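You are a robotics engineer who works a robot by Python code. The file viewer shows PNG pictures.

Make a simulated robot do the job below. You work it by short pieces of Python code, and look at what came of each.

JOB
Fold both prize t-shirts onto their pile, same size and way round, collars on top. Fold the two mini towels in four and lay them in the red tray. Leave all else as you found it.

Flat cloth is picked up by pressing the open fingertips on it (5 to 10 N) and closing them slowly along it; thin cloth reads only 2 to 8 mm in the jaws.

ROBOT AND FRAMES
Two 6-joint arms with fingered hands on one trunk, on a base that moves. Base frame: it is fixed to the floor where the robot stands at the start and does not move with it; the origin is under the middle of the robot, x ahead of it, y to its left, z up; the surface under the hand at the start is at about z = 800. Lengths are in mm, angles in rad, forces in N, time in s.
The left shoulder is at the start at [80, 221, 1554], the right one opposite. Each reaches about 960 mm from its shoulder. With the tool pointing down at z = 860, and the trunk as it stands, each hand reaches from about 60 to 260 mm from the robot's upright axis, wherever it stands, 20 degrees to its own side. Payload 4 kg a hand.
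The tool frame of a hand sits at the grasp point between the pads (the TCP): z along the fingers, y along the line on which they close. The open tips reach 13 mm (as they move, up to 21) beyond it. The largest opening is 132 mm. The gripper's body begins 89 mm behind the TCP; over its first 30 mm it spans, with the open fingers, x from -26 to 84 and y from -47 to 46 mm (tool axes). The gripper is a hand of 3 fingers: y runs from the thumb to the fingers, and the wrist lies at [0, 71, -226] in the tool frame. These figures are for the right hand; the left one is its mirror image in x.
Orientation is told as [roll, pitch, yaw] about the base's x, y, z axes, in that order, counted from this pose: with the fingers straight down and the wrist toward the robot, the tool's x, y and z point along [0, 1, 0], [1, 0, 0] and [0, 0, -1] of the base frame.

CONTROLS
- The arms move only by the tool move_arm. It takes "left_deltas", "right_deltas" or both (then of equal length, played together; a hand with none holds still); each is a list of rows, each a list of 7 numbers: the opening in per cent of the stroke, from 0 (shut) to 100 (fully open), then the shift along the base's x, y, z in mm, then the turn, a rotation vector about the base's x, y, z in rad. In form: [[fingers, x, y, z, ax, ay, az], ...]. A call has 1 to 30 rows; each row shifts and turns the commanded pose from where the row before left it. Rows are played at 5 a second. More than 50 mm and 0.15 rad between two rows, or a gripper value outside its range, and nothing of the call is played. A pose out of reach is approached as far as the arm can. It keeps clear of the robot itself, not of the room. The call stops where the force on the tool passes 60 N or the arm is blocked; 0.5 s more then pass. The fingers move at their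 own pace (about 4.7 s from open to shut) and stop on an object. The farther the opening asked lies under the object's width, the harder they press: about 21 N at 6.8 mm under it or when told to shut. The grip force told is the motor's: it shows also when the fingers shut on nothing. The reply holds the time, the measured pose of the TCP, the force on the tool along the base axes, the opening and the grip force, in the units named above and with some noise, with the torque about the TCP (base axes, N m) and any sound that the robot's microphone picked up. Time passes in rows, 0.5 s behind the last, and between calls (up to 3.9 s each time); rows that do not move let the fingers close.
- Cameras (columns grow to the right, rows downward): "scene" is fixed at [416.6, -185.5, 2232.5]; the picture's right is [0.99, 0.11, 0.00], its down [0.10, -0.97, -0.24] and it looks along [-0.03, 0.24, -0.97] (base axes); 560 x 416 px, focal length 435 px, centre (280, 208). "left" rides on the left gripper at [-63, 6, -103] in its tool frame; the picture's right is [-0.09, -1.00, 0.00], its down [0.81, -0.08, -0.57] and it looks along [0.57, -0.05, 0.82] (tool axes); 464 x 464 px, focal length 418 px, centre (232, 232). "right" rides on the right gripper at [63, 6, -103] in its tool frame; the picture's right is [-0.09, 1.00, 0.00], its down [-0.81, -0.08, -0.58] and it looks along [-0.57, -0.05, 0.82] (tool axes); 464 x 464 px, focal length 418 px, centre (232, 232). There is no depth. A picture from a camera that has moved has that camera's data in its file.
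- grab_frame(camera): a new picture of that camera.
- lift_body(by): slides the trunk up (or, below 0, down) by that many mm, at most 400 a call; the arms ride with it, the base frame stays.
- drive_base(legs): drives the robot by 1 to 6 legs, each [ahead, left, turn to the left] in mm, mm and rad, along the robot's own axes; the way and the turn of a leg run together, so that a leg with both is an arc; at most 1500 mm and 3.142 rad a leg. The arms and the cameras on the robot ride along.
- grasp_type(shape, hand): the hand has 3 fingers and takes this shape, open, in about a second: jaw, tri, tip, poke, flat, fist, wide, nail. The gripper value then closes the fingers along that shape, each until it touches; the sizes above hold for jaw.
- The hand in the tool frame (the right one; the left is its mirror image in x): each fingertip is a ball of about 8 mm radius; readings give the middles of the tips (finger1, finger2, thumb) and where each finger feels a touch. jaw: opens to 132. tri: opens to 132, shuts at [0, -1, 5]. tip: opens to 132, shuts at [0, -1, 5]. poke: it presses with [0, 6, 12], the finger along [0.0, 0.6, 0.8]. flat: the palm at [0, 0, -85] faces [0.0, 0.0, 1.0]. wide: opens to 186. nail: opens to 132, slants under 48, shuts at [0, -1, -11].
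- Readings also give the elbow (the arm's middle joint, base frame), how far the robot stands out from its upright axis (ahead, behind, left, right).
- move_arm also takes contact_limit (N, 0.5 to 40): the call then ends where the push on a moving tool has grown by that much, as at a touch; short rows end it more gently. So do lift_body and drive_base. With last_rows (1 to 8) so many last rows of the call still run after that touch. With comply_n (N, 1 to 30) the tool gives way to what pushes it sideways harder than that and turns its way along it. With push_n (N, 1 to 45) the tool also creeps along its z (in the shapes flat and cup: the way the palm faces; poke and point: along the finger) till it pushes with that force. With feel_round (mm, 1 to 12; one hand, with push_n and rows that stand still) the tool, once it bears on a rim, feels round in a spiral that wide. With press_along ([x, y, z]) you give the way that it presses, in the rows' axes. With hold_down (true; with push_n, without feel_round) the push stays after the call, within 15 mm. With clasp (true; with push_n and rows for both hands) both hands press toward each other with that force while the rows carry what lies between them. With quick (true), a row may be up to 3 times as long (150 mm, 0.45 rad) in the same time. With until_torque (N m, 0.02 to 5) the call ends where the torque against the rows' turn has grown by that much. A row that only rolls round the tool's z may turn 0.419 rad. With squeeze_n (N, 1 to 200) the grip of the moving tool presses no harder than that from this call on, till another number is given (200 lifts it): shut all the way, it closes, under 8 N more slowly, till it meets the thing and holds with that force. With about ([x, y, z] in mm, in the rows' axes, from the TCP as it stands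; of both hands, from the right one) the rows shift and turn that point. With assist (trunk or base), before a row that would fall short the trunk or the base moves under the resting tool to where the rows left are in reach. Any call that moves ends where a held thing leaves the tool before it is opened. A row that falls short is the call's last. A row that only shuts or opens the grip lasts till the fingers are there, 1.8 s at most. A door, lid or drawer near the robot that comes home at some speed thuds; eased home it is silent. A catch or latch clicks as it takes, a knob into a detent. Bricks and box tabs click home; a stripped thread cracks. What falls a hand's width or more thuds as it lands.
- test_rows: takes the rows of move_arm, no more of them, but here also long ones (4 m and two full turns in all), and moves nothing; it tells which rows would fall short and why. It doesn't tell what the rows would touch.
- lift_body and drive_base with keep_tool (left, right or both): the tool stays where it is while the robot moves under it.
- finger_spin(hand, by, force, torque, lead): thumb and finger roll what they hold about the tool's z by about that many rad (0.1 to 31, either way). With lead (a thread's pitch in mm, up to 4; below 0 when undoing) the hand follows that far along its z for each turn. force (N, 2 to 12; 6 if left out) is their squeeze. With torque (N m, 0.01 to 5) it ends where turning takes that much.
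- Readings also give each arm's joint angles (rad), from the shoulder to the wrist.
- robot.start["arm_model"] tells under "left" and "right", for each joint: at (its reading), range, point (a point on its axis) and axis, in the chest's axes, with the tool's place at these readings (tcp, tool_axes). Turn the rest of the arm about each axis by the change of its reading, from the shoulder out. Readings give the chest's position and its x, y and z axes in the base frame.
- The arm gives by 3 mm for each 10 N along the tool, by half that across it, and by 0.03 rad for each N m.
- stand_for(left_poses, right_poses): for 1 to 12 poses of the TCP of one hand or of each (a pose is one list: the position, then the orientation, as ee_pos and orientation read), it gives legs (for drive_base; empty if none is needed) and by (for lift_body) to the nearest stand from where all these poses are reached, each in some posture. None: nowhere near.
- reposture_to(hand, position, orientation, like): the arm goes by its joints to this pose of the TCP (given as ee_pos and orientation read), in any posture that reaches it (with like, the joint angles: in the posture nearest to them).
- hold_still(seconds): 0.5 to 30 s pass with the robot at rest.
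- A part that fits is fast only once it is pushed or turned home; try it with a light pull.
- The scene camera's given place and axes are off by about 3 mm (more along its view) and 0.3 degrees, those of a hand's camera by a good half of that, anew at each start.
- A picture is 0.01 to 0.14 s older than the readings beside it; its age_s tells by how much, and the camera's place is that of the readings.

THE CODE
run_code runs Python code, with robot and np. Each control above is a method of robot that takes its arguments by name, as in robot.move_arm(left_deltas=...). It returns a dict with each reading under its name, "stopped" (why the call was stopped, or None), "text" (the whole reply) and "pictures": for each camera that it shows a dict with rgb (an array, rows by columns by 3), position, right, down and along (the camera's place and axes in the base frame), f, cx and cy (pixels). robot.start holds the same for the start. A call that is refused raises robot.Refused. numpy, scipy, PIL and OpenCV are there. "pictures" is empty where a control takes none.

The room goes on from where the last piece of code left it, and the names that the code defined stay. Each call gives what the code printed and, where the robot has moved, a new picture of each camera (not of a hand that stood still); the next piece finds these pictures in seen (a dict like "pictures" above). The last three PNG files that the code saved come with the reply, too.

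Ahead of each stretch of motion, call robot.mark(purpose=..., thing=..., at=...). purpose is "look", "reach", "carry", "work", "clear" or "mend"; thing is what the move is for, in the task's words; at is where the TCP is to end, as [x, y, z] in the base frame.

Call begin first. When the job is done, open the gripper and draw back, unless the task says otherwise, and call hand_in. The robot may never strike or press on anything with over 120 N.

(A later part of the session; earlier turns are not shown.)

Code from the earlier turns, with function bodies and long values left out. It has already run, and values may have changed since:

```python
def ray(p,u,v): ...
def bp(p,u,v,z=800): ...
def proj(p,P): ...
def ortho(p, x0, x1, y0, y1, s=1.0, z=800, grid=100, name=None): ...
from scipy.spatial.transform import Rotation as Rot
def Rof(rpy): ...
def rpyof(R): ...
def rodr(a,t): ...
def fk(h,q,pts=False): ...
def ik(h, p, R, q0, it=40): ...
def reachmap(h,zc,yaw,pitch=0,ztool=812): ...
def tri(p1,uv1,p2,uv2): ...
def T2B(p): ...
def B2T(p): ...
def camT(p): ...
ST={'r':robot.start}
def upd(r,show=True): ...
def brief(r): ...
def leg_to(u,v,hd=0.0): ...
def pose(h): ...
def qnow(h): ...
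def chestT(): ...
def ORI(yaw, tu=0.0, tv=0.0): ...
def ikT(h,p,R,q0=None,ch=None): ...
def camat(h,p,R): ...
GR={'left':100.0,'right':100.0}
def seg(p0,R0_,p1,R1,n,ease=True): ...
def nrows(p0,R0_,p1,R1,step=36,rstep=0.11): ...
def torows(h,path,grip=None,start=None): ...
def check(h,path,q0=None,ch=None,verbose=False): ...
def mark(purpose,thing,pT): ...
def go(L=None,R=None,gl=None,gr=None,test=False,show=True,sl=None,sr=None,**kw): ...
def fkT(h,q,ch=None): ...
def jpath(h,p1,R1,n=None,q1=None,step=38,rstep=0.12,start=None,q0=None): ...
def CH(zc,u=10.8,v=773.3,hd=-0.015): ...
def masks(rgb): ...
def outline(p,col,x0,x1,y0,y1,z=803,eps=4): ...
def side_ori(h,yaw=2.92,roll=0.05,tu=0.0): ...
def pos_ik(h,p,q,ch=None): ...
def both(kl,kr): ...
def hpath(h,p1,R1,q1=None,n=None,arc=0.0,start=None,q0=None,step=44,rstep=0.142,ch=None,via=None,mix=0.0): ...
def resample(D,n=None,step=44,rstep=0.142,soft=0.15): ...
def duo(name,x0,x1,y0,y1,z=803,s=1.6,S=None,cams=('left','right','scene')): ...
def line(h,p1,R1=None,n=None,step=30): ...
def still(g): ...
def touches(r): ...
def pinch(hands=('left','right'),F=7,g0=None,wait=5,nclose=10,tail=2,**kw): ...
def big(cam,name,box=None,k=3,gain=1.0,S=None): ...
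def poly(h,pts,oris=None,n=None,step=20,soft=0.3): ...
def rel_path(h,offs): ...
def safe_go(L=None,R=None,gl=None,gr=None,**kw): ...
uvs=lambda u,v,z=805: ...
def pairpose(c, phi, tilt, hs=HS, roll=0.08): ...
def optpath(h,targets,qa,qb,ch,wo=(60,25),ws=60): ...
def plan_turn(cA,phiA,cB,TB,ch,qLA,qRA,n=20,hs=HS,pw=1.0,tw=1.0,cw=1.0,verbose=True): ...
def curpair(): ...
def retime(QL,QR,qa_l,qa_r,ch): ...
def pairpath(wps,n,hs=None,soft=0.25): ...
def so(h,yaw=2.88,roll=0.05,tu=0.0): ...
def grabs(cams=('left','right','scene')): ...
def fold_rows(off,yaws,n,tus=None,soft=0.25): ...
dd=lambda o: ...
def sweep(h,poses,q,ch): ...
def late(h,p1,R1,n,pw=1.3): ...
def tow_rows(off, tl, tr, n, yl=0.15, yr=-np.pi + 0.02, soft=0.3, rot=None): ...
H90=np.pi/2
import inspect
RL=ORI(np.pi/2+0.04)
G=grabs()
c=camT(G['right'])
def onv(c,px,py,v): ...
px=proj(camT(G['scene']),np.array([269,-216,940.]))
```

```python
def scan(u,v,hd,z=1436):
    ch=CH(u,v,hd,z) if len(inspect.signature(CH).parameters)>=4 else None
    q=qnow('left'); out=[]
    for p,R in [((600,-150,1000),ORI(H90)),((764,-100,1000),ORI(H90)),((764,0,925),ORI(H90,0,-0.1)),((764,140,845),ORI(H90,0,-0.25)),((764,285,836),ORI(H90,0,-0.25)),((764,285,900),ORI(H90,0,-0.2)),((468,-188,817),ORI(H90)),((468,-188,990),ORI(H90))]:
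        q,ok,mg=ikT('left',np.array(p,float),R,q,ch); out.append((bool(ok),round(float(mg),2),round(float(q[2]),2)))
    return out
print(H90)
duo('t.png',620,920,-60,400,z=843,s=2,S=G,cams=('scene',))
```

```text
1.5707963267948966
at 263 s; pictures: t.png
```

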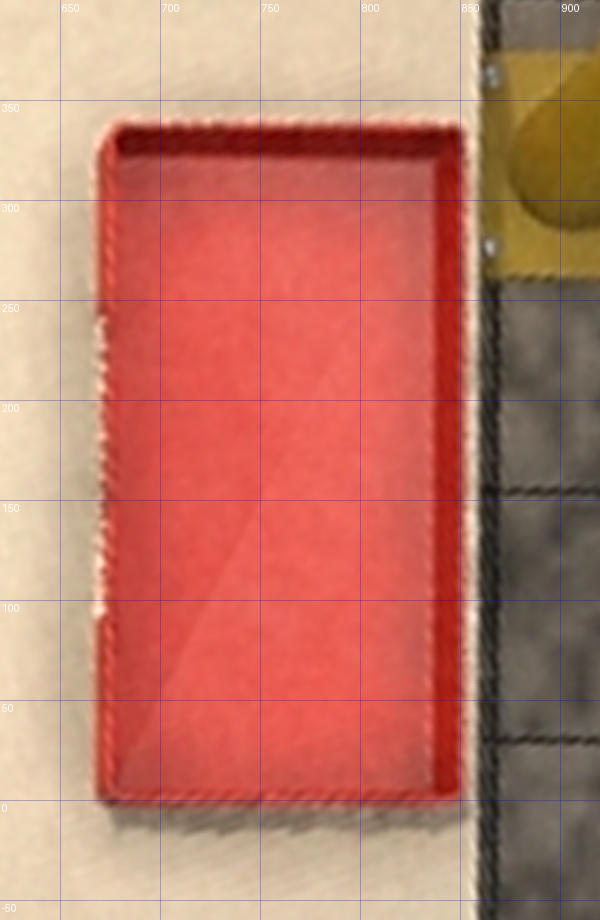

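```python
def scan(u,v,hd,z=1436):
    ch=CH(z,u,v,hd)
    q=qnow('left'); out=[]
    for p,R in [((600,-150,1000),ORI(H90)),((764,-100,1000),ORI(H90)),((764,0,925),ORI(H90,0,-0.1)),((764,140,845),ORI(H90,0,-0.25)),((764,285,836),ORI(H90,0,-0.25)),((764,285,900),ORI(H90,0,-0.2)),((468,-188,817),ORI(H90)),((468,-188,990),ORI(H90))]:
        q,ok,mg=ikT('left',np.array(p,float),R,q,ch); out.append((int(ok),round(float(mg),2),round(float(q[2]),2)))
    return out
for st in [(0,37,-0.236),(30,37,-0.236),(55,37,-0.236),(75,37,-0.236),(55,37,-0.35)]:
    print(st,scan(*st))
```

```text
(0, 37, -0.236) [(1, 0.5, 1.36), (1, 0.23, 0.26), (1, 0.42, 0.45), (0, -0.09, -0.06), (0, -0.09, -0.06), (0, -0.09, -0.06), (1, -0.85, -0.82), (1, -1.29, -1.25)]
(30, 37, -0.236) [(1, 0.47, 1.48), (1, 0.62, 0.76), (1, 0.61, 0.81), (0, 0.15, 0.18), (0, 0.15, 0.18), (1, -0.16, -0.13), (1, -0.94, -0.9), (1, -1.36, -1.33)]
(55, 37, -0.236) [(1, 0.46, 1.56), (1, 0.56, 0.95), (1, 0.56, 0.99), (1, 0.53, 0.67), (0, 0.12, 0.15), (1, -0.42, -0.38), (1, -1.0, -0.97), (1, -1.42, -1.39)]
(75, 37, -0.236) [(1, 0.45, 1.63), (1, 0.52, 1.07), (1, 0.53, 1.11), (1, 0.49, 0.84), (1, 0.39, 0.53), (1, 0.22, 0.95), (1, 0.63, 1.43), (1, 0.42, 1.85)]
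(55, 37, -0.35) [(1, 0.43, 1.67), (1, 0.49, 1.12), (1, 0.5, 1.14), (1, 0.46, 0.85), (1, 0.39, 0.47), (1, 0.21, 0.93), (1, 0.64, 1.48), (1, 0.43, 1.9)]
at 263 s; pictures: none, as the robot has not moved
```

```python
for st in [(72,42,-0.25),(72,42,-0.28),(65,42,-0.3)]:
    print(st,scan(*st))
S1=(72,42,-0.27)
# where the left TCP must be now so that it is at (764,-105,1000) after the drive
c0,C0=chestT(); c1,C1=CH(c0[2],*S1)
tgt=np.array([764,-105,1000.]); Rt=ORI(H90)
hd0=-0.236
Rz=lambda a:Rot.from_euler('z',a).as_matrix()
b0=np.array([-114,37.2,0]); b1=np.array([S1[0],S1[1],0])
pre=b0+Rz(hd0-S1[2])@(tgt-b1); Rpre=Rz(hd0-S1[2])@Rt
print(pre,leg_to(*S1))
PL=poly('left',[(300,-205,990),(420,-150,1000),pre],[RL,RL,Rpre],n=12,soft=0.6)
print(check('left',PL)); t=go(L=PL,test=True)
pr=pose('right')[0]; print('R after',b1+Rz(S1[2]-hd0)@(pr-b0))
```

```text
(72, 42, -0.25) [(1, 0.46, 1.62), (1, 0.53, 1.06), (1, 0.54, 1.1), (1, 0.49, 0.84), (1, 0.39, 0.54), (1, 0.22, 0.95), (1, 0.62, 1.43), (1, 0.41, 1.84)]
(72, 42, -0.28) [(1, 0.45, 1.65), (1, 0.51, 1.11), (1, 0.52, 1.14), (1, 0.48, 0.88), (1, 0.37, 0.59), (1, 0.21, 0.98), (1, 0.62, 1.45), (1, 0.41, 1.87)]
(65, 42, -0.3) [(1, 0.44, 1.64), (1, 0.51, 1.09), (1, 0.52, 1.13), (1, 0.48, 0.86), (1, 0.38, 0.54), (1, 0.21, 0.96), (1, 0.63, 1.45), (1, 0.41, 1.87)]
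[ 582.59709964  -86.19157498 1000.        ] [178.90558239500538, 51.23957577007982, -0.03400000000000003]
(np.True_, np.float64(0.377), np.float64(0.1), array([-0.16988047,  0.72098613,  1.0912496 ,  0.62356447, -1.48627676,
        2.06682722]))
every row is in reach
left fingertips at the last pose, as now bent (base frame): [[560.0, -212.0, 997.0], [536.0, -207.0, 997.0], [545.0, -228.0, 999.0]]
R after [ 414.0986858  -447.81864243  944.8       ]
at 265 s; pictures: scene
```

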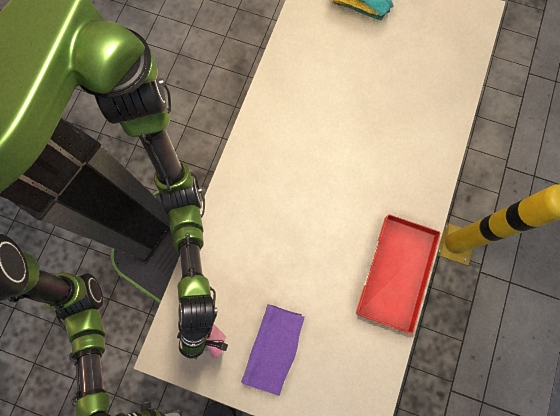

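```python
mark('carry','pink mini towel',tgt)
r=safe_go(L=PL)
G0=grabs()
r=upd(robot.drive_base(legs=[leg_to(*S1)]))
G=grabs()
px=proj(camT(G['scene']),pose('left')[0]-[0,0,40]); x,y=int(px[0]),int(px[1])
big('scene','s.png',(x-45,y-45,x+45,y+45),9,1.0,G)
```

```text
left (np.True_, np.float64(0.377), np.float64(0.1))
t 268.0 stopped: None
  left T [582.6 -86.  999.6] rpyT [-0.003  0.     1.611] F [-0.5  0.3 -0.6] gap 12.0 grip 21.2 q [-0.175, 0.7, 0.0, 1.138, 0.616, -1.496, 2.086]
  right T [ 244.8 -440.3  944.8] rpyT [ 0.065  0.138 -2.695] F [0.2 0.5 0.5] gap 46.6 grip 0.2 q [0.625, -0.024, 0.0, 1.998, 0.784, -1.613, 1.995]
  base T [-114.    37.2] head -0.236 chest [-98.5, 59.3, 1435.9]
t 271.1 stopped: None
  left T [ 764.7 -105.9 1000.5] rpyT [-0.004 -0.002  1.569] F [-0.   0.2 -1.1] gap 11.4 grip 20.5 q [-0.175, 0.702, 0.0, 1.136, 0.618, -1.501, 2.08]
  right T [ 415.3 -448.4  945.2] rpyT [ 0.065  0.14  -2.728] F [0.6 0.1 0.8] gap 46.6 grip 0.1 q [0.625, -0.024, 0.0, 1.998, 0.784, -1.613, 1.993]
  base T [73.7 41.4] head -0.273 chest [84.0, 19.6, 1435.9]
at 272 s; pictures: scene, right, left, s.png
```

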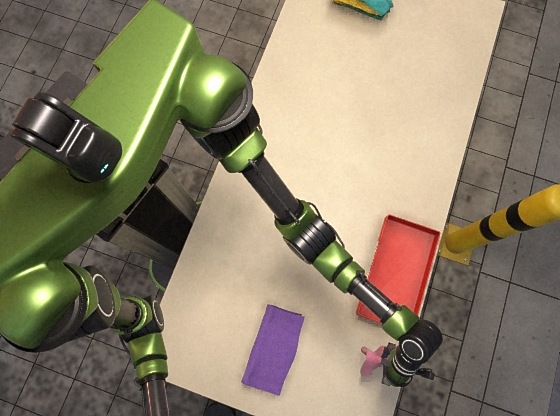

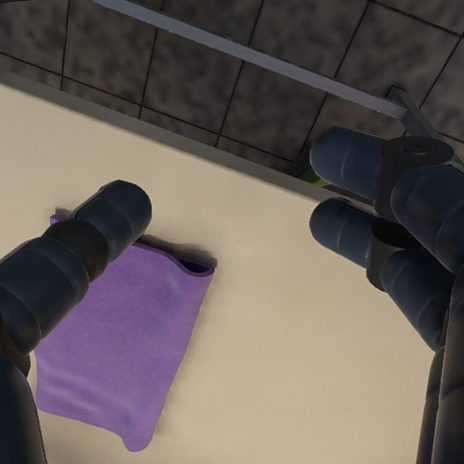

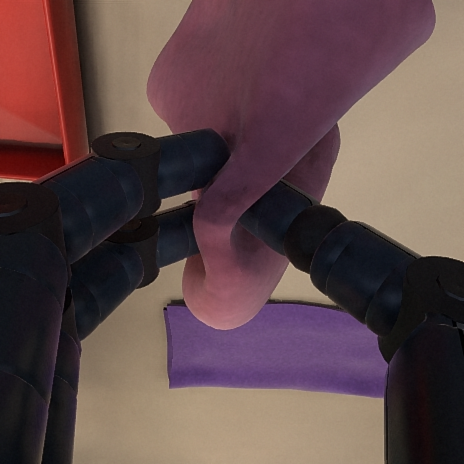

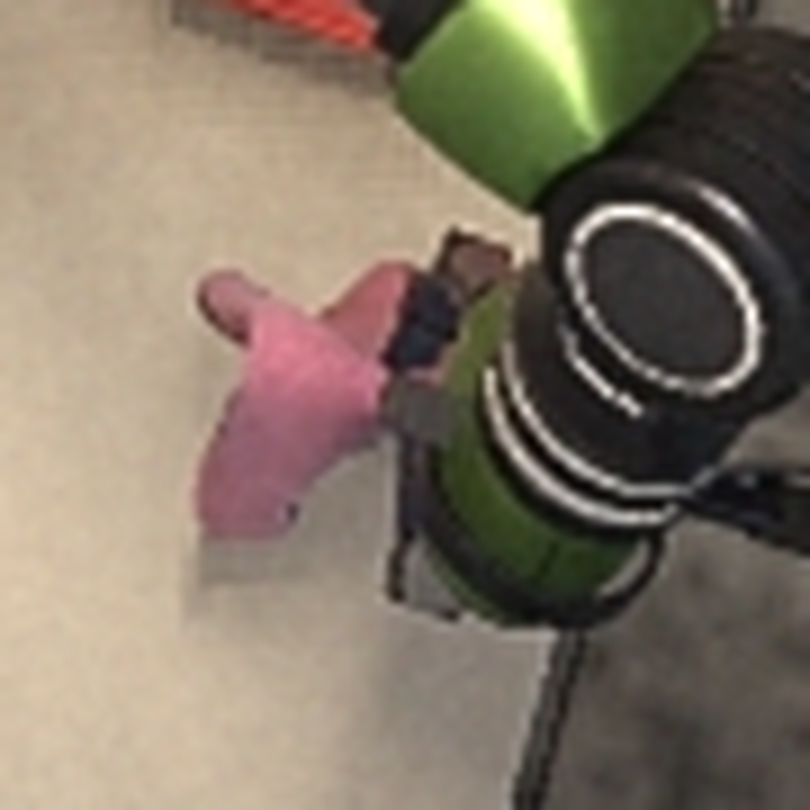

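```python
c=camT(G['left'])
for p in [(88,172),(88,150),(74,0),(60,180),(0,178)]: print(p,np.round(bp(c,*p,843)))
big('left','l.png',(0,0,160,220),5,1.2,G)
U=764
pts=[(U,-60,975),(U,-20,948),(U,15,905),(U,48,877),(U,100,854),(U,150,842),(U,195,838)]
oris=[ORI(H90,0,t) for t in (0,0,-0.05,-0.1,-0.17,-0.2,-0.2)]
PL=poly('left',pts,oris,n=22,soft=0.3)
print(check('left',PL)); t=go(L=PL,test=True)
```

```text
(88, 172) [689. -13. 843.]
(88, 150) [705. -15. 843.]
(74, 0) [794. -17. 843.]
(60, 180) [680.   7. 843.]
(0, 178) [678.  48. 843.]
(np.True_, np.float64(0.428), np.float64(0.05), array([ 0.41546866,  0.5512992 ,  0.85682695,  0.88638097, -1.57952281,
        1.35732016]))
every row is in reach
left fingertips at the last pose, as now bent (base frame): [[802.0, 18.0, 832.0], [779.0, 23.0, 833.0], [786.0, 3.0, 839.0]]
at 273 s; pictures: scene, l.png
```

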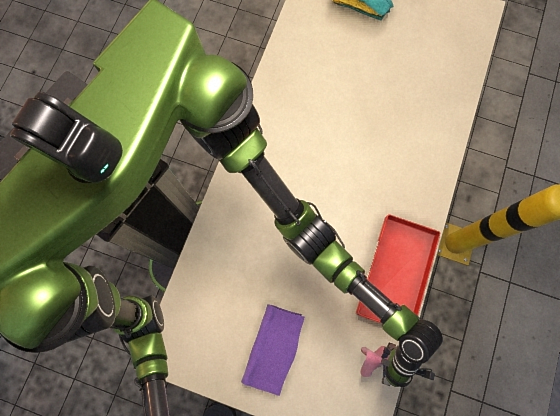

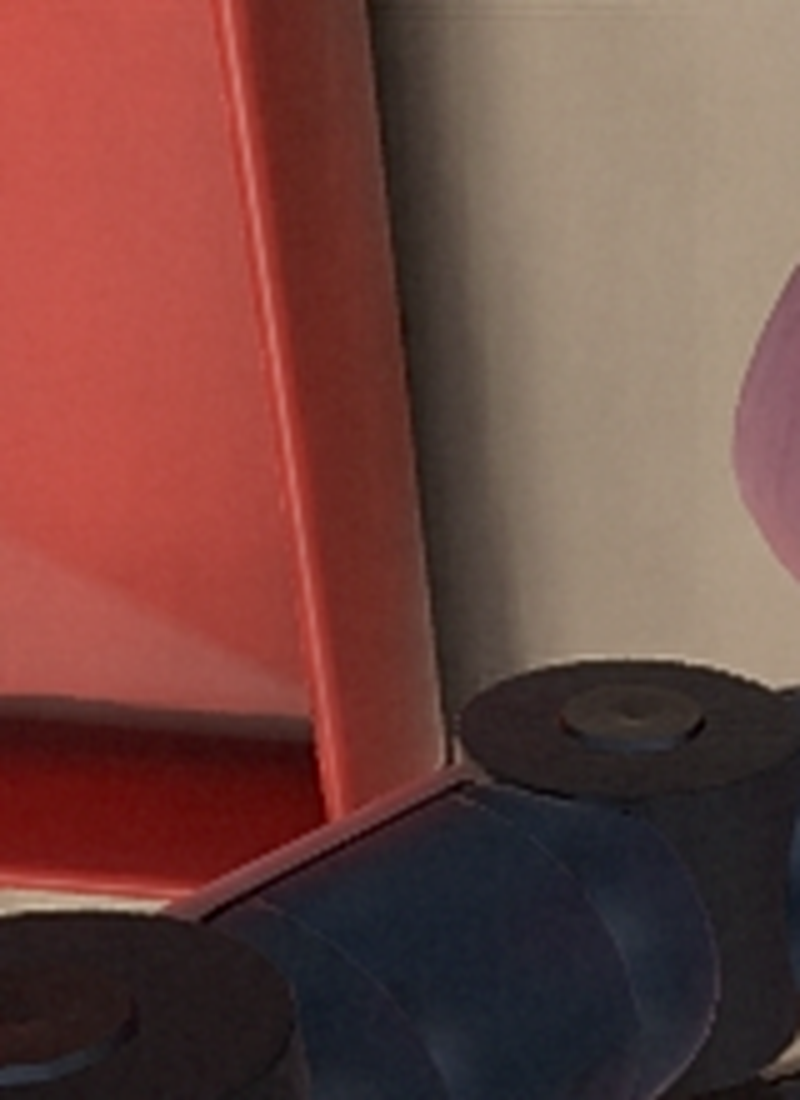

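```python
mark('carry','pink mini towel',(U,280,838))
r=safe_go(L=PL)
G=grabs()
px=proj(camT(G['scene']),np.array([764,150,810.])); x,y=int(px[0]),int(px[1])
big('scene','s.png',(x-65,y-70,x+55,y+60),7,1.0,G)
big('left','l.png',None,2,1.2,G)
```

```text
left (np.True_, np.float64(0.428), np.float64(0.05))
t 278.1 stopped: None
  left T [764.5 194.7 837.7] rpyT [0.002 0.197 1.571] F [-0.2 -0.7 -0.3] gap 11.2 grip 20.6 q [0.414, 0.532, 0.0, 0.899, 0.883, -1.59, 1.374]
  right T [ 416.4 -447.8  945.2] rpyT [ 0.065  0.138 -2.728] F [0.4 0.2 0.5] gap 46.6 grip 0.0 q [0.623, -0.023, 0.0, 1.997, 0.784, -1.613, 1.995]
  base T [73.6 41.4] head -0.273 chest [85.1, 20.6, 1435.9]
at 278 s; pictures: scene, left, s.png, l.png
```

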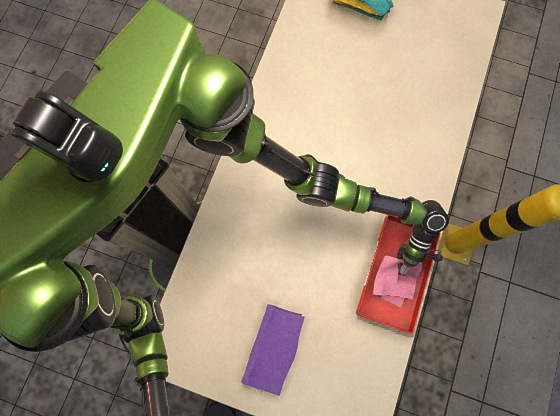

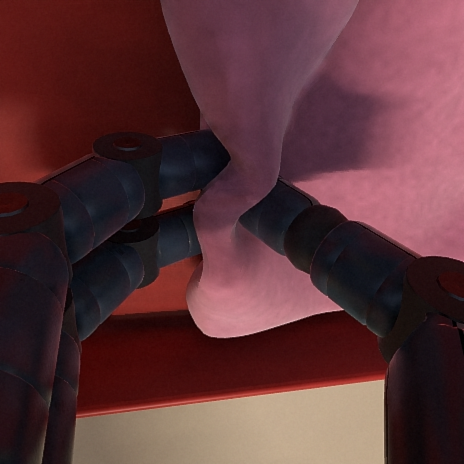

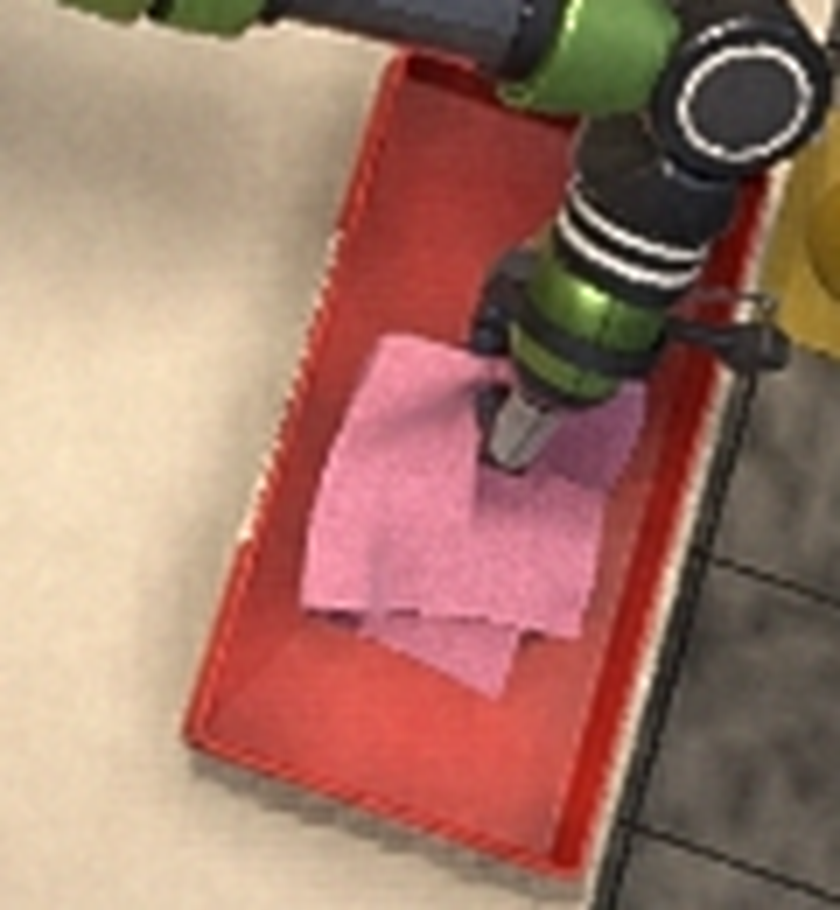

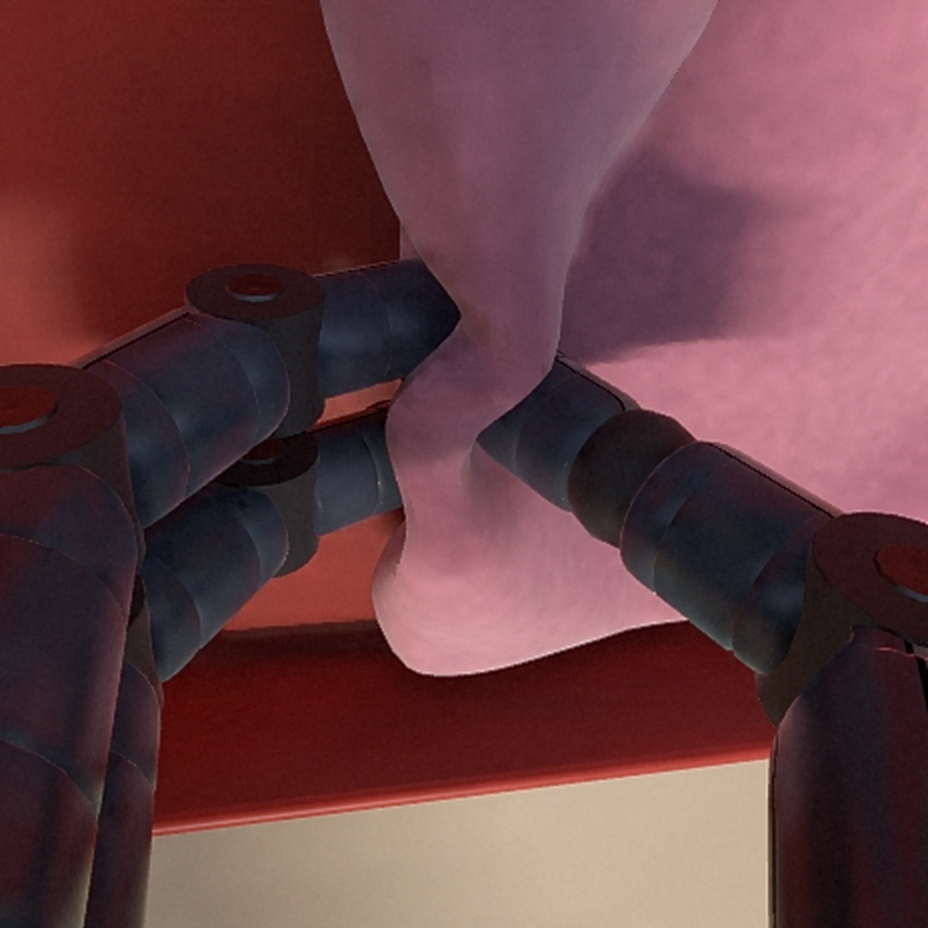

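```python
print(ST['r']['time_s'],pose('left')[0],GR)
G=grabs()
ims=[ortho(camT(G['scene']),650,880,-20,350,2.6,z=z,grid=25) for z in (812,)]
ims[0].save('o.png')
```

```text
278.1 [764.49696411 194.669571   837.7       ] {'left': 0.0, 'right': 36.0}
at 278 s; pictures: o.png
```

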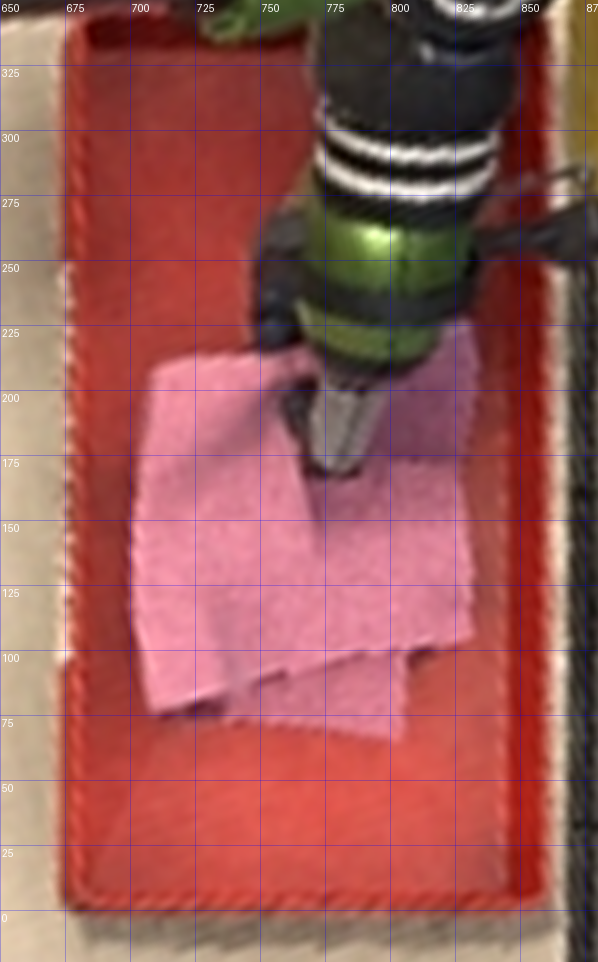

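```python
Rl=ORI(H90,0,-0.2)
mark('carry','pink mini towel',(U,284,836))
r=safe_go(L=line('left',(U,284,836),Rl,n=7))
mark('clear','pink mini towel',(U-10,270,935))
P=[((U,284,z),Rl) for z in (836,837,838,840,842,845,848,851,856,866,880)]+[((U-3,281,900),Rl),((U-7,275,920),Rl),((U-10,270,935),Rl)]
P=[(np.array(p,float),R) for p,R in P]
r=safe_go(L=P,gl=[14,18,22,26,30,34,36,36]+[36]*6)
G=grabs()
ortho(camT(G['scene']),650,880,-20,350,2.6,z=812,grid=25).save('o.png')
ortho(camT(G['left']),650,880,130,350,3,z=815,grid=25).save('o2.png')
big('left','l.png',None,2,1.2,G)
```

```text
left (np.True_, np.float64(0.36), np.float64(0.05))
t 280.0 stopped: None
  left T [763.6 284.4 835.7] rpyT [0.    0.209 1.571] F [-0.6 -0.8 -0.2] gap 11.2 grip 21.3 q [0.572, 0.62, 0.0, 0.738, 0.859, -1.667, 1.216]
  right T [ 416.4 -447.5  945.3] rpyT [ 0.065  0.138 -2.728] F [0.1 0.3 0.6] gap 46.6 grip 0.1 q [0.623, -0.023, 0.0, 1.997, 0.784, -1.613, 1.995]
  base T [73.6 41.4] head -0.273 chest [85.3, 21.0, 1435.9]
left (np.True_, np.float64(0.134), np.float64(0.1))
t 283.2 stopped: None
  left T [753.9 270.2 936. ] rpyT [-0.002  0.195  1.571] F [-0.1 -0.1 -1.3] gap 47.8 grip 0.0 q [0.55, 0.513, 0.0, 1.218, 0.908, -1.883, 1.522]
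  right T [ 416.4 -447.8  945.2] rpyT [ 0.065  0.138 -2.728] F [0.3 0.2 0.7] gap 46.6 grip 0.0 q [0.623, -0.023, 0.0, 1.997, 0.784, -1.613, 1.995]
  base T [73.6 41.4] head -0.273 chest [84.9, 20.7, 1435.9]
at 283 s; pictures: scene, left, o.png, o2.png, l.png
```

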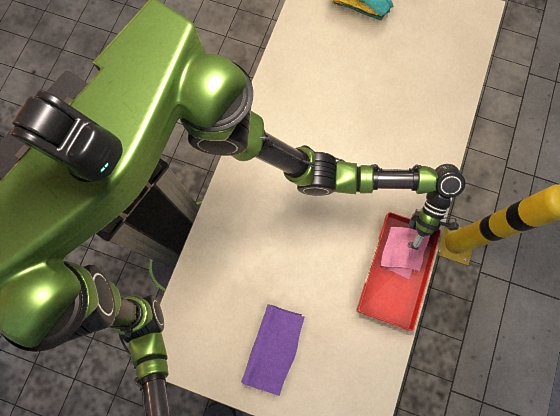

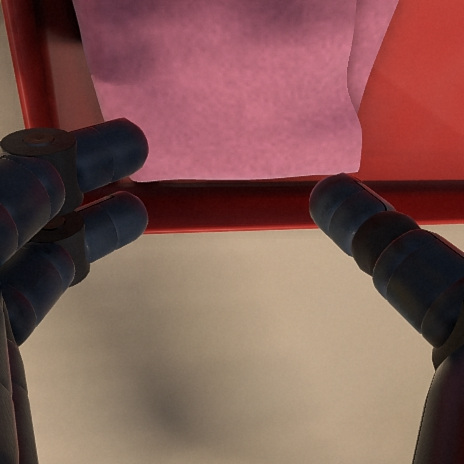

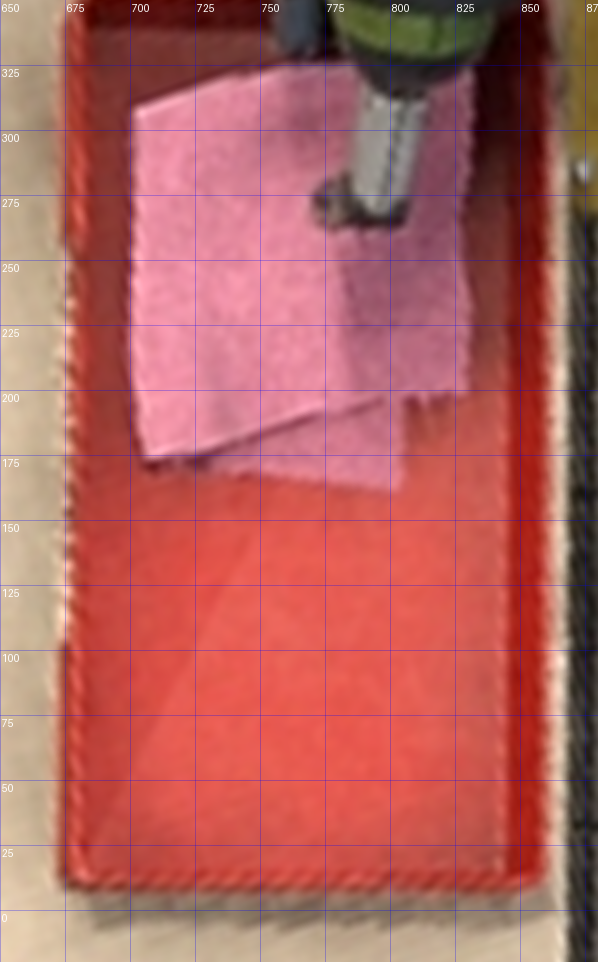

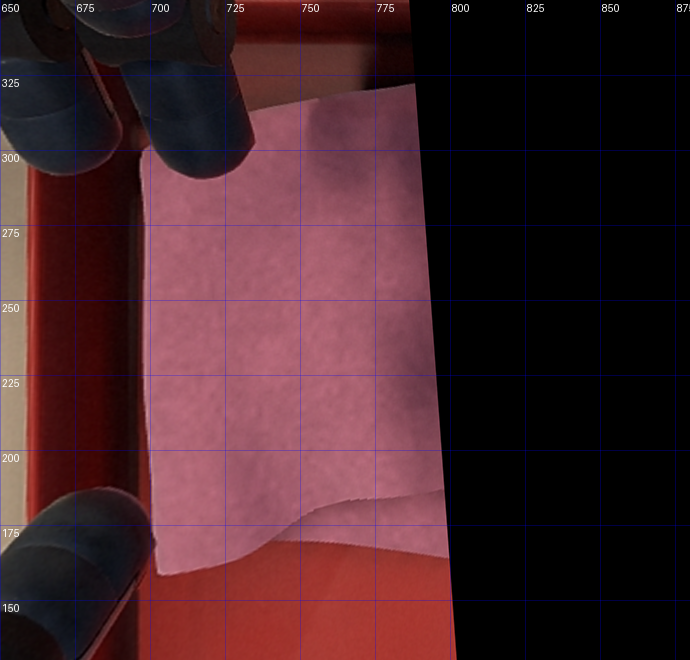

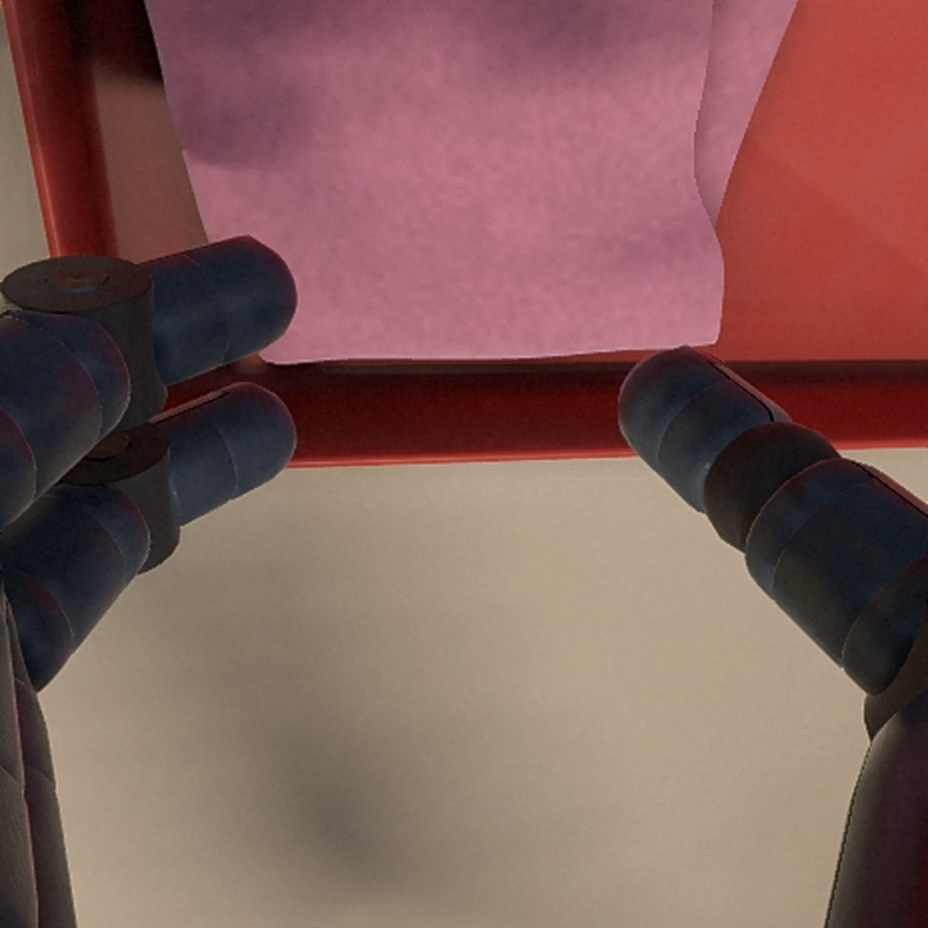

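```python
Fp=np.array([723,286.]); T0=np.array([821,210.]); T1=np.array([822,186.])
def spanpose(F,T,z,tilt=0.045):
    d=F-T; L=np.linalg.norm(d); e=d/L
    return np.r_[(F+T)/2,z], ORI(np.arctan2(e[1],e[0]),tilt*e[0],tilt*e[1]), (L-16.5)/1.31
p0,R0s,g0=spanpose(Fp,T0,838); p1,R1s,g1=spanpose(Fp,T1,838)
print(p0,g0,p1,g1)
pc,Rc=pose('left'); n=13
rv=Rot.from_matrix(R0s@Rc.T).as_rotvec(); PL=[]
for i in range(1,n+1):
    s=i/n; a=min(1,s/0.8); a=0.6*a+0.4*(1-np.cos(np.pi*a))/2; b=(1-np.cos(np.pi*s**1.25))/2
    PL.append((np.r_[pc[:2]+(p0[:2]-pc[:2])*a,pc[2]+(p0[2]-pc[2])*b],Rot.from_rotvec(rv*a).as_matrix()@Rc))
gl=[min(g0,36+5*i) for i in range(1,n+1)]
print([int(p[2]) for p,_ in PL],np.round(gl))
print(check('left',PL)); t=go(L=PL,gl=gl,test=True)
```

```text
[772. 248. 838.] 82.07338014001523 [772.5 236.  838. ] 94.82139396573369
[935, 933, 929, 923, 915, 904, 892, 880, 867, 855, 846, 840, 838] [41. 46. 51. 56. 61. 66. 71. 76. 81. 82. 82. 82. 82.]
(np.True_, np.float64(0.173), np.float64(0.09), array([ 0.37855078,  0.38187935,  1.19335997,  0.48528114, -1.12126902,
        2.26600447]))
every row is in reach
left fingertips at the last pose, as now bent (base frame): [[798.0, 95.0, 834.0], [779.0, 80.0, 834.0], [829.0, 37.0, 832.0]]
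at 283 s; pictures: scene
```

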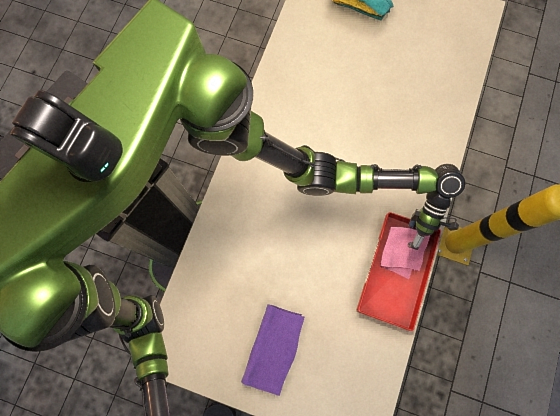

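```python
mark('mend','pink mini towel',p0)
r=safe_go(L=PL,gl=gl); touches(r)
G=grabs()
ortho(camT(G['scene']),650,880,120,360,3.2,z=815,grid=25).save('o.png')
big('left','l.png',None,2,1.2,G)
p,R=pose('left')
for t in r['left_fingertips']: print(np.round(p+R@np.array(t),1))
```

```text
left (np.True_, np.float64(0.173), np.float64(0.09))
t 286.1 stopped: None
  left T [772.  247.2 837.8] rpyT [ 0.004 -0.047  2.478] F [-0.2  0.5  0.2] gap 110.0 grip 0.0 q [0.379, 0.372, 0.0, 1.215, 0.485, -1.134, 2.267]
  right T [ 416.3 -447.9  945.2] rpyT [ 0.065  0.138 -2.728] F [0.2 0.  0.2] gap 46.6 grip 0.0 q [0.623, -0.023, 0.0, 1.997, 0.784, -1.613, 1.995]
  base T [73.6 41.4] head -0.273 chest [84.8, 20.6, 1435.9]
    left_fingertips: [[-11.6, 62.4, 5.2], [12.2, 62.4, 6.4], [0.1, -64.3, 3.6]]
    right_fingertips: [[11.6, 30.2, 4.6], [-12.5, 30.6, 5.5], [-0.6, -33.4, 3.4]]
[729.8 294.9 835.5]
[715.1 276.2 834.4]
[822.4 207.7 831.2]
at 286 s; pictures: scene, left, o.png, l.png
```

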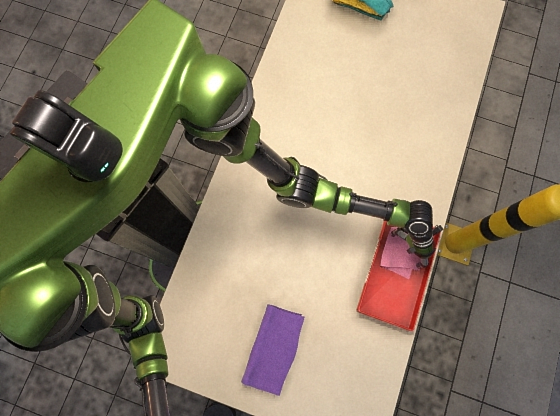

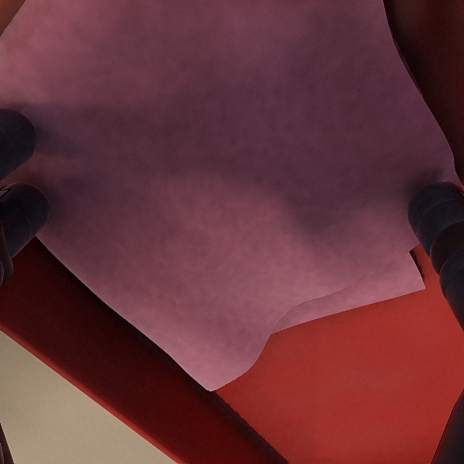

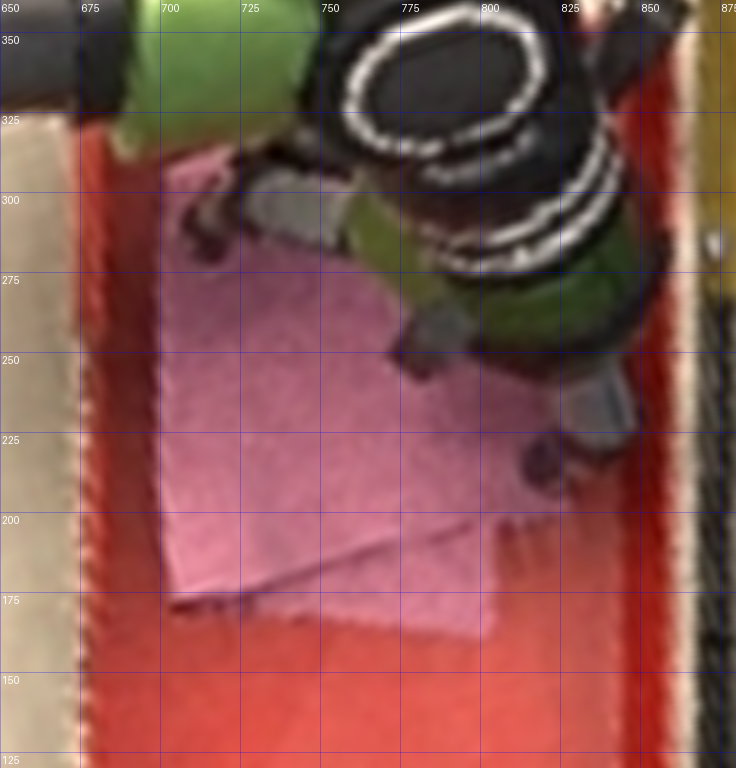

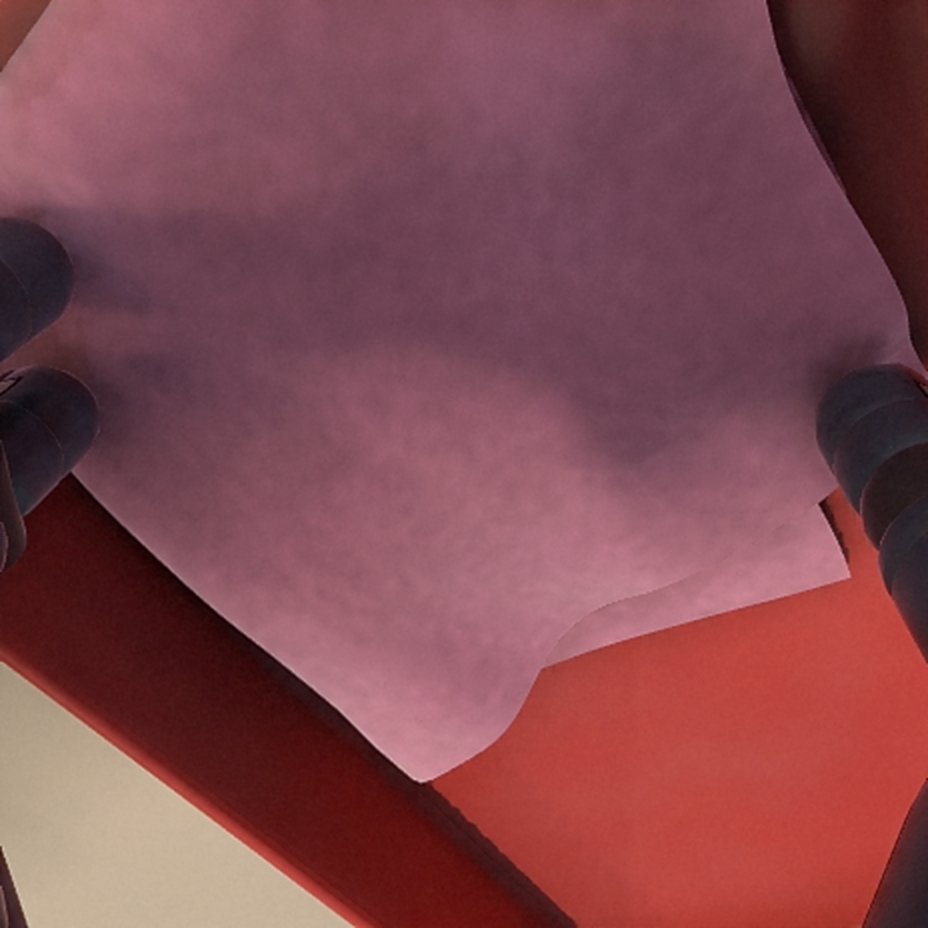

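```python
c=camT(G['left'])
for z in (812,818,824):
    print(z,[tuple(np.round(bp(c,x/2,y/2,z)[:2]).astype(int)) for x,y in [(768,0),(850,200),(905,310),(915,360),(835,490),(820,502),(700,570),(848,577),(423,780),(75,475),(0,80),(50,0)]])
cs=camT(G['scene'])
def sc(u,v,z=815): return proj(cs,np.array([u,v,z],float))
print('near tail corner',tri(c,(423/2,780/2),cs,sc(704,173)))
print('inner corner',tri(c,(848/2,577/2),cs,sc(804,161)))
print('crossing',tri(c,(820/2,502/2),cs,sc(805,198)))
ortho(c,680,860,140,340,4,z=818,grid=25).save('o2.png')
```

```text
812 [(np.int64(832), np.int64(268)), (np.int64(833), np.int64(236)), (np.int64(835), np.int64(214)), (np.int64(834), np.int64(204)), (np.int64(813), np.int64(185)), (np.int64(810), np.int64(183)), (np.int64(784), np.int64(179)), (np.int64(809), np.int64(162)), (np.int64(695), np.int64(147)), (np.int64(690), np.int64(262)), (np.int64(736), np.int64(317)), (np.int64(750), np.int64(320))]
818 [(np.int64(831), np.int64(269)), (np.int64(832), np.int64(239)), (np.int64(834), np.int64(218)), (np.int64(832), np.int64(209)), (np.int64(813), np.int64(190)), (np.int64(810), np.int64(189)), (np.int64(785), np.int64(184)), (np.int64(809), np.int64(169)), (np.int64(700), np.int64(154)), (np.int64(696), np.int64(263)), (np.int64(739), np.int64(316)), (np.int64(753), np.int64(319))]
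824 [(np.int64(830), np.int64(271)), (np.int64(831), np.int64(242)), (np.int64(832), np.int64(222)), (np.int64(831), np.int64(213)), (np.int64(813), np.int64(195)), (np.int64(810), np.int64(194)), (np.int64(787), np.int64(190)), (np.int64(809), np.int64(175)), (np.int64(706), np.int64(161)), (np.int64(702), np.int64(265)), (np.int64(743), np.int64(315)), (np.int64(756), np.int64(318))]
near tail corner (array([708.71309274, 165.30568044, 827.28008486]), array([701.76257645, 170.88317024, 827.03729691]))
inner corner (array([808.550994  , 161.17234235, 810.79866042]), array([805.15513042, 161.91346309, 810.07466124]))
crossing (array([810.21568099, 194.71410244, 824.65055817]), array([802.86817936, 196.44203765, 823.14548947]))
at 286 s; pictures: o2.png
```

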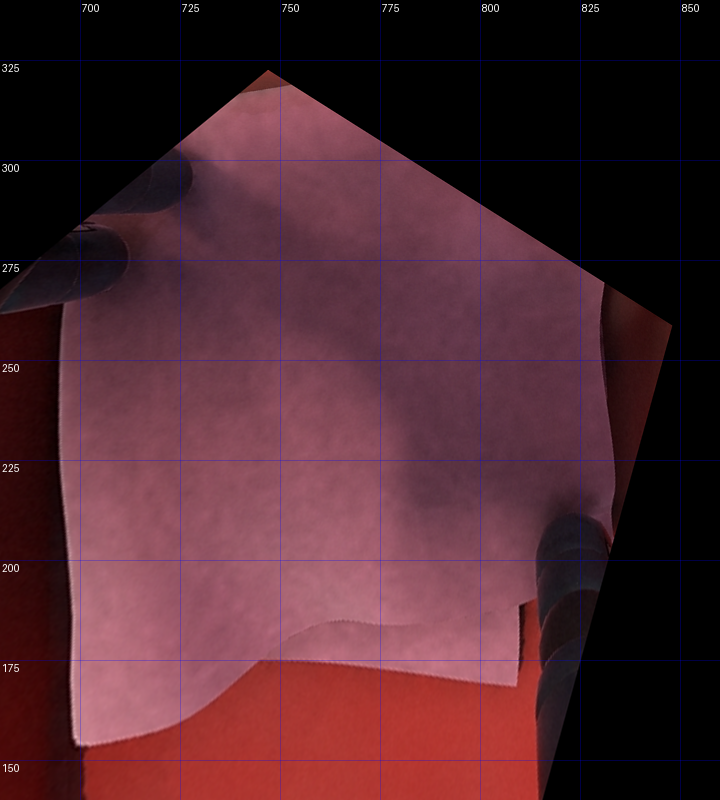

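```python
p,R=pose('left')
rows=torows('left',[(p+np.array([-1.5,2.5,-3]),R)]*6,GR['left'])
r=upd(robot.move_arm(left_deltas=rows,push_n=5)); print(r['text'])
p,R=pose('left')
for t in r['left_fingertips']: print(np.round(p+R@np.array(t),1))
```

```text
t 287.5 stopped: None
  left T [770.5 250.5 829.2] rpyT [ 2.000e-03 -4.900e-02  2.478e+00] F [-0.3 -0.3  2. ] gap 107.6 grip 0.0 q [0.386, 0.372, 0.0, 1.189, 0.492, -1.115, 2.25]
  right T [ 416.2 -448.   945.1] rpyT [ 0.065  0.138 -2.728] F [0.1 0.1 0.4] gap 46.6 grip 0.1 q [0.623, -0.023, 0.0, 1.997, 0.784, -1.611, 1.995]
  base T [73.6 41.4] head -0.273 chest [84.5, 20.5, 1435.9]
time_s: 287.5
left_ee_pos: [807.6, 65.0, 829.2]
left_orientation: [0.002, -0.049, 2.244]
left_force: [-0.4, -0.2, 2.0]
left_mean force: [-0.24, -0.19, 1.66]
left_wrist_torque: [0.0, -0.01, 0.02]
left_finger_gap: 107.6
left_grasp_force: 0.0
left_shape: jaw
left_fingertips: [[-12.8, 62.1, 5.4], [12.0, 61.8, 4.8], [0.1, -64.3, 3.6]]
left_joint angles: [0.386, 0.372, 0.0, 1.189, 0.492, -1.115, 2.25]
left_elbow: [430.0, 155.0, 1101.1]
right_ee_pos: [301.0, -532.3, 945.1]
right_orientation: [0.065, 0.138, -2.962]
right_force: [0.1, 0.1, 0.4]
right_mean force: [0.29, 0.05, 0.47]
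right_wrist_torque: [-0.02, 0.08, -0.03]
right_finger_gap: 46.6
right_grasp_force: 0.1
right_shape: jaw
right_fingertips: [[11.6, 30.2, 4.6], [-12.5, 30.6, 5.5], [-0.6, -33.4, 3.4]]
right_joint angles: [0.623, -0.023, 0.0, 1.997, 0.784, -1.611, 1.995]
right_elbow: [57.0, -236.0, 1060.0]
left joints allow a turn about the tool's z of: [1.571, -0.524]
trunk travel left (down, up): [-689.0, 151.0]
robot x, y, heading: [81.2, 23.2, -0.507]
stands out: [690.0, 290.0, 480.0, 500.0]
chest position: [84.5, 20.5, 1435.9]
chest axes: [[0.8735, -0.4868, -0.002], [0.4868, 0.8735, 0.0001], [0.0017, -0.0011, 1.0]]
[729.3 298.9 826.8]
[714.3 279.2 827.5]
[820.9 211.  822.5]
at 288 s; pictures: scene, left
```

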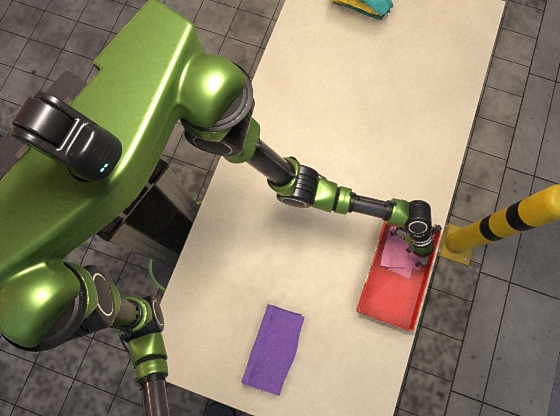

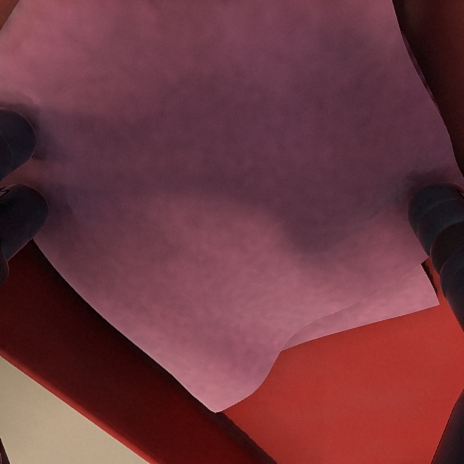

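```python
p,R=pose('left'); tp=[p+R@np.array(t) for t in r['left_fingertips']]
Fp=((tp[0]+tp[1])/2)[:2]; T0=tp[2][:2]
pa,Ra,ga=spanpose(Fp,T0,p[2],0.049)
P=[(p,R)]*3; gl=[GR['left']]*3; n=5
for i in range(1,n+1):
    pb,Rb,gb=spanpose(Fp,T0+np.array([1.5,-24])*i/n,p[2],0.049)
    P.append((p+pb-pa,Rb@Ra.T@R)); gl.append(GR['left']+gb-ga)
P+= [P[-1]]*1; gl+=[gl[-1]]
print(np.round(gl,1))
mark('mend','pink mini towel',P[-1][0])
r=go(L=P,gl=gl,push_n=4)
p,R=pose('left')
for t in r['left_fingertips']: print(np.round(p+R@np.array(t),1))
print(r['left_wrist_torque'])
G=grabs()
ortho(camT(G['scene']),650,880,120,360,3.2,z=818,grid=25).save('o.png')
ortho(camT(G['left']),680,860,130,340,3.6,z=820,grid=25).save('o2.png')
```

```text
[82.1 82.1 82.1 84.6 87.1 89.7 92.4 95.2 95.2]
t 290.0 stopped: None
  left T [770.  238.7 827.4] rpyT [ 2.000e-03 -5.600e-02  2.358e+00] F [-1.3  1.9  4.9] gap 125.2 grip 6.2 q [0.37, 0.389, 0.0, 1.157, 0.531, -1.157, 2.143]
  right T [ 415.9 -447.8  945.2] rpyT [ 0.065  0.138 -2.728] F [ 0.4 -0.   0.6] gap 46.6 grip 0.1 q [0.623, -0.023, 0.0, 1.995, 0.782, -1.611, 1.995]
  base T [73.6 41.4] head -0.273 chest [83.8, 20.8, 1436.0]
[731.4 294.3 824.5]
[712.9 278.6 824.4]
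[811.8 196.5 815.5]
[0.21, 0.16, 0.0]
at 290 s; pictures: scene, left, o.png, o2.png
```

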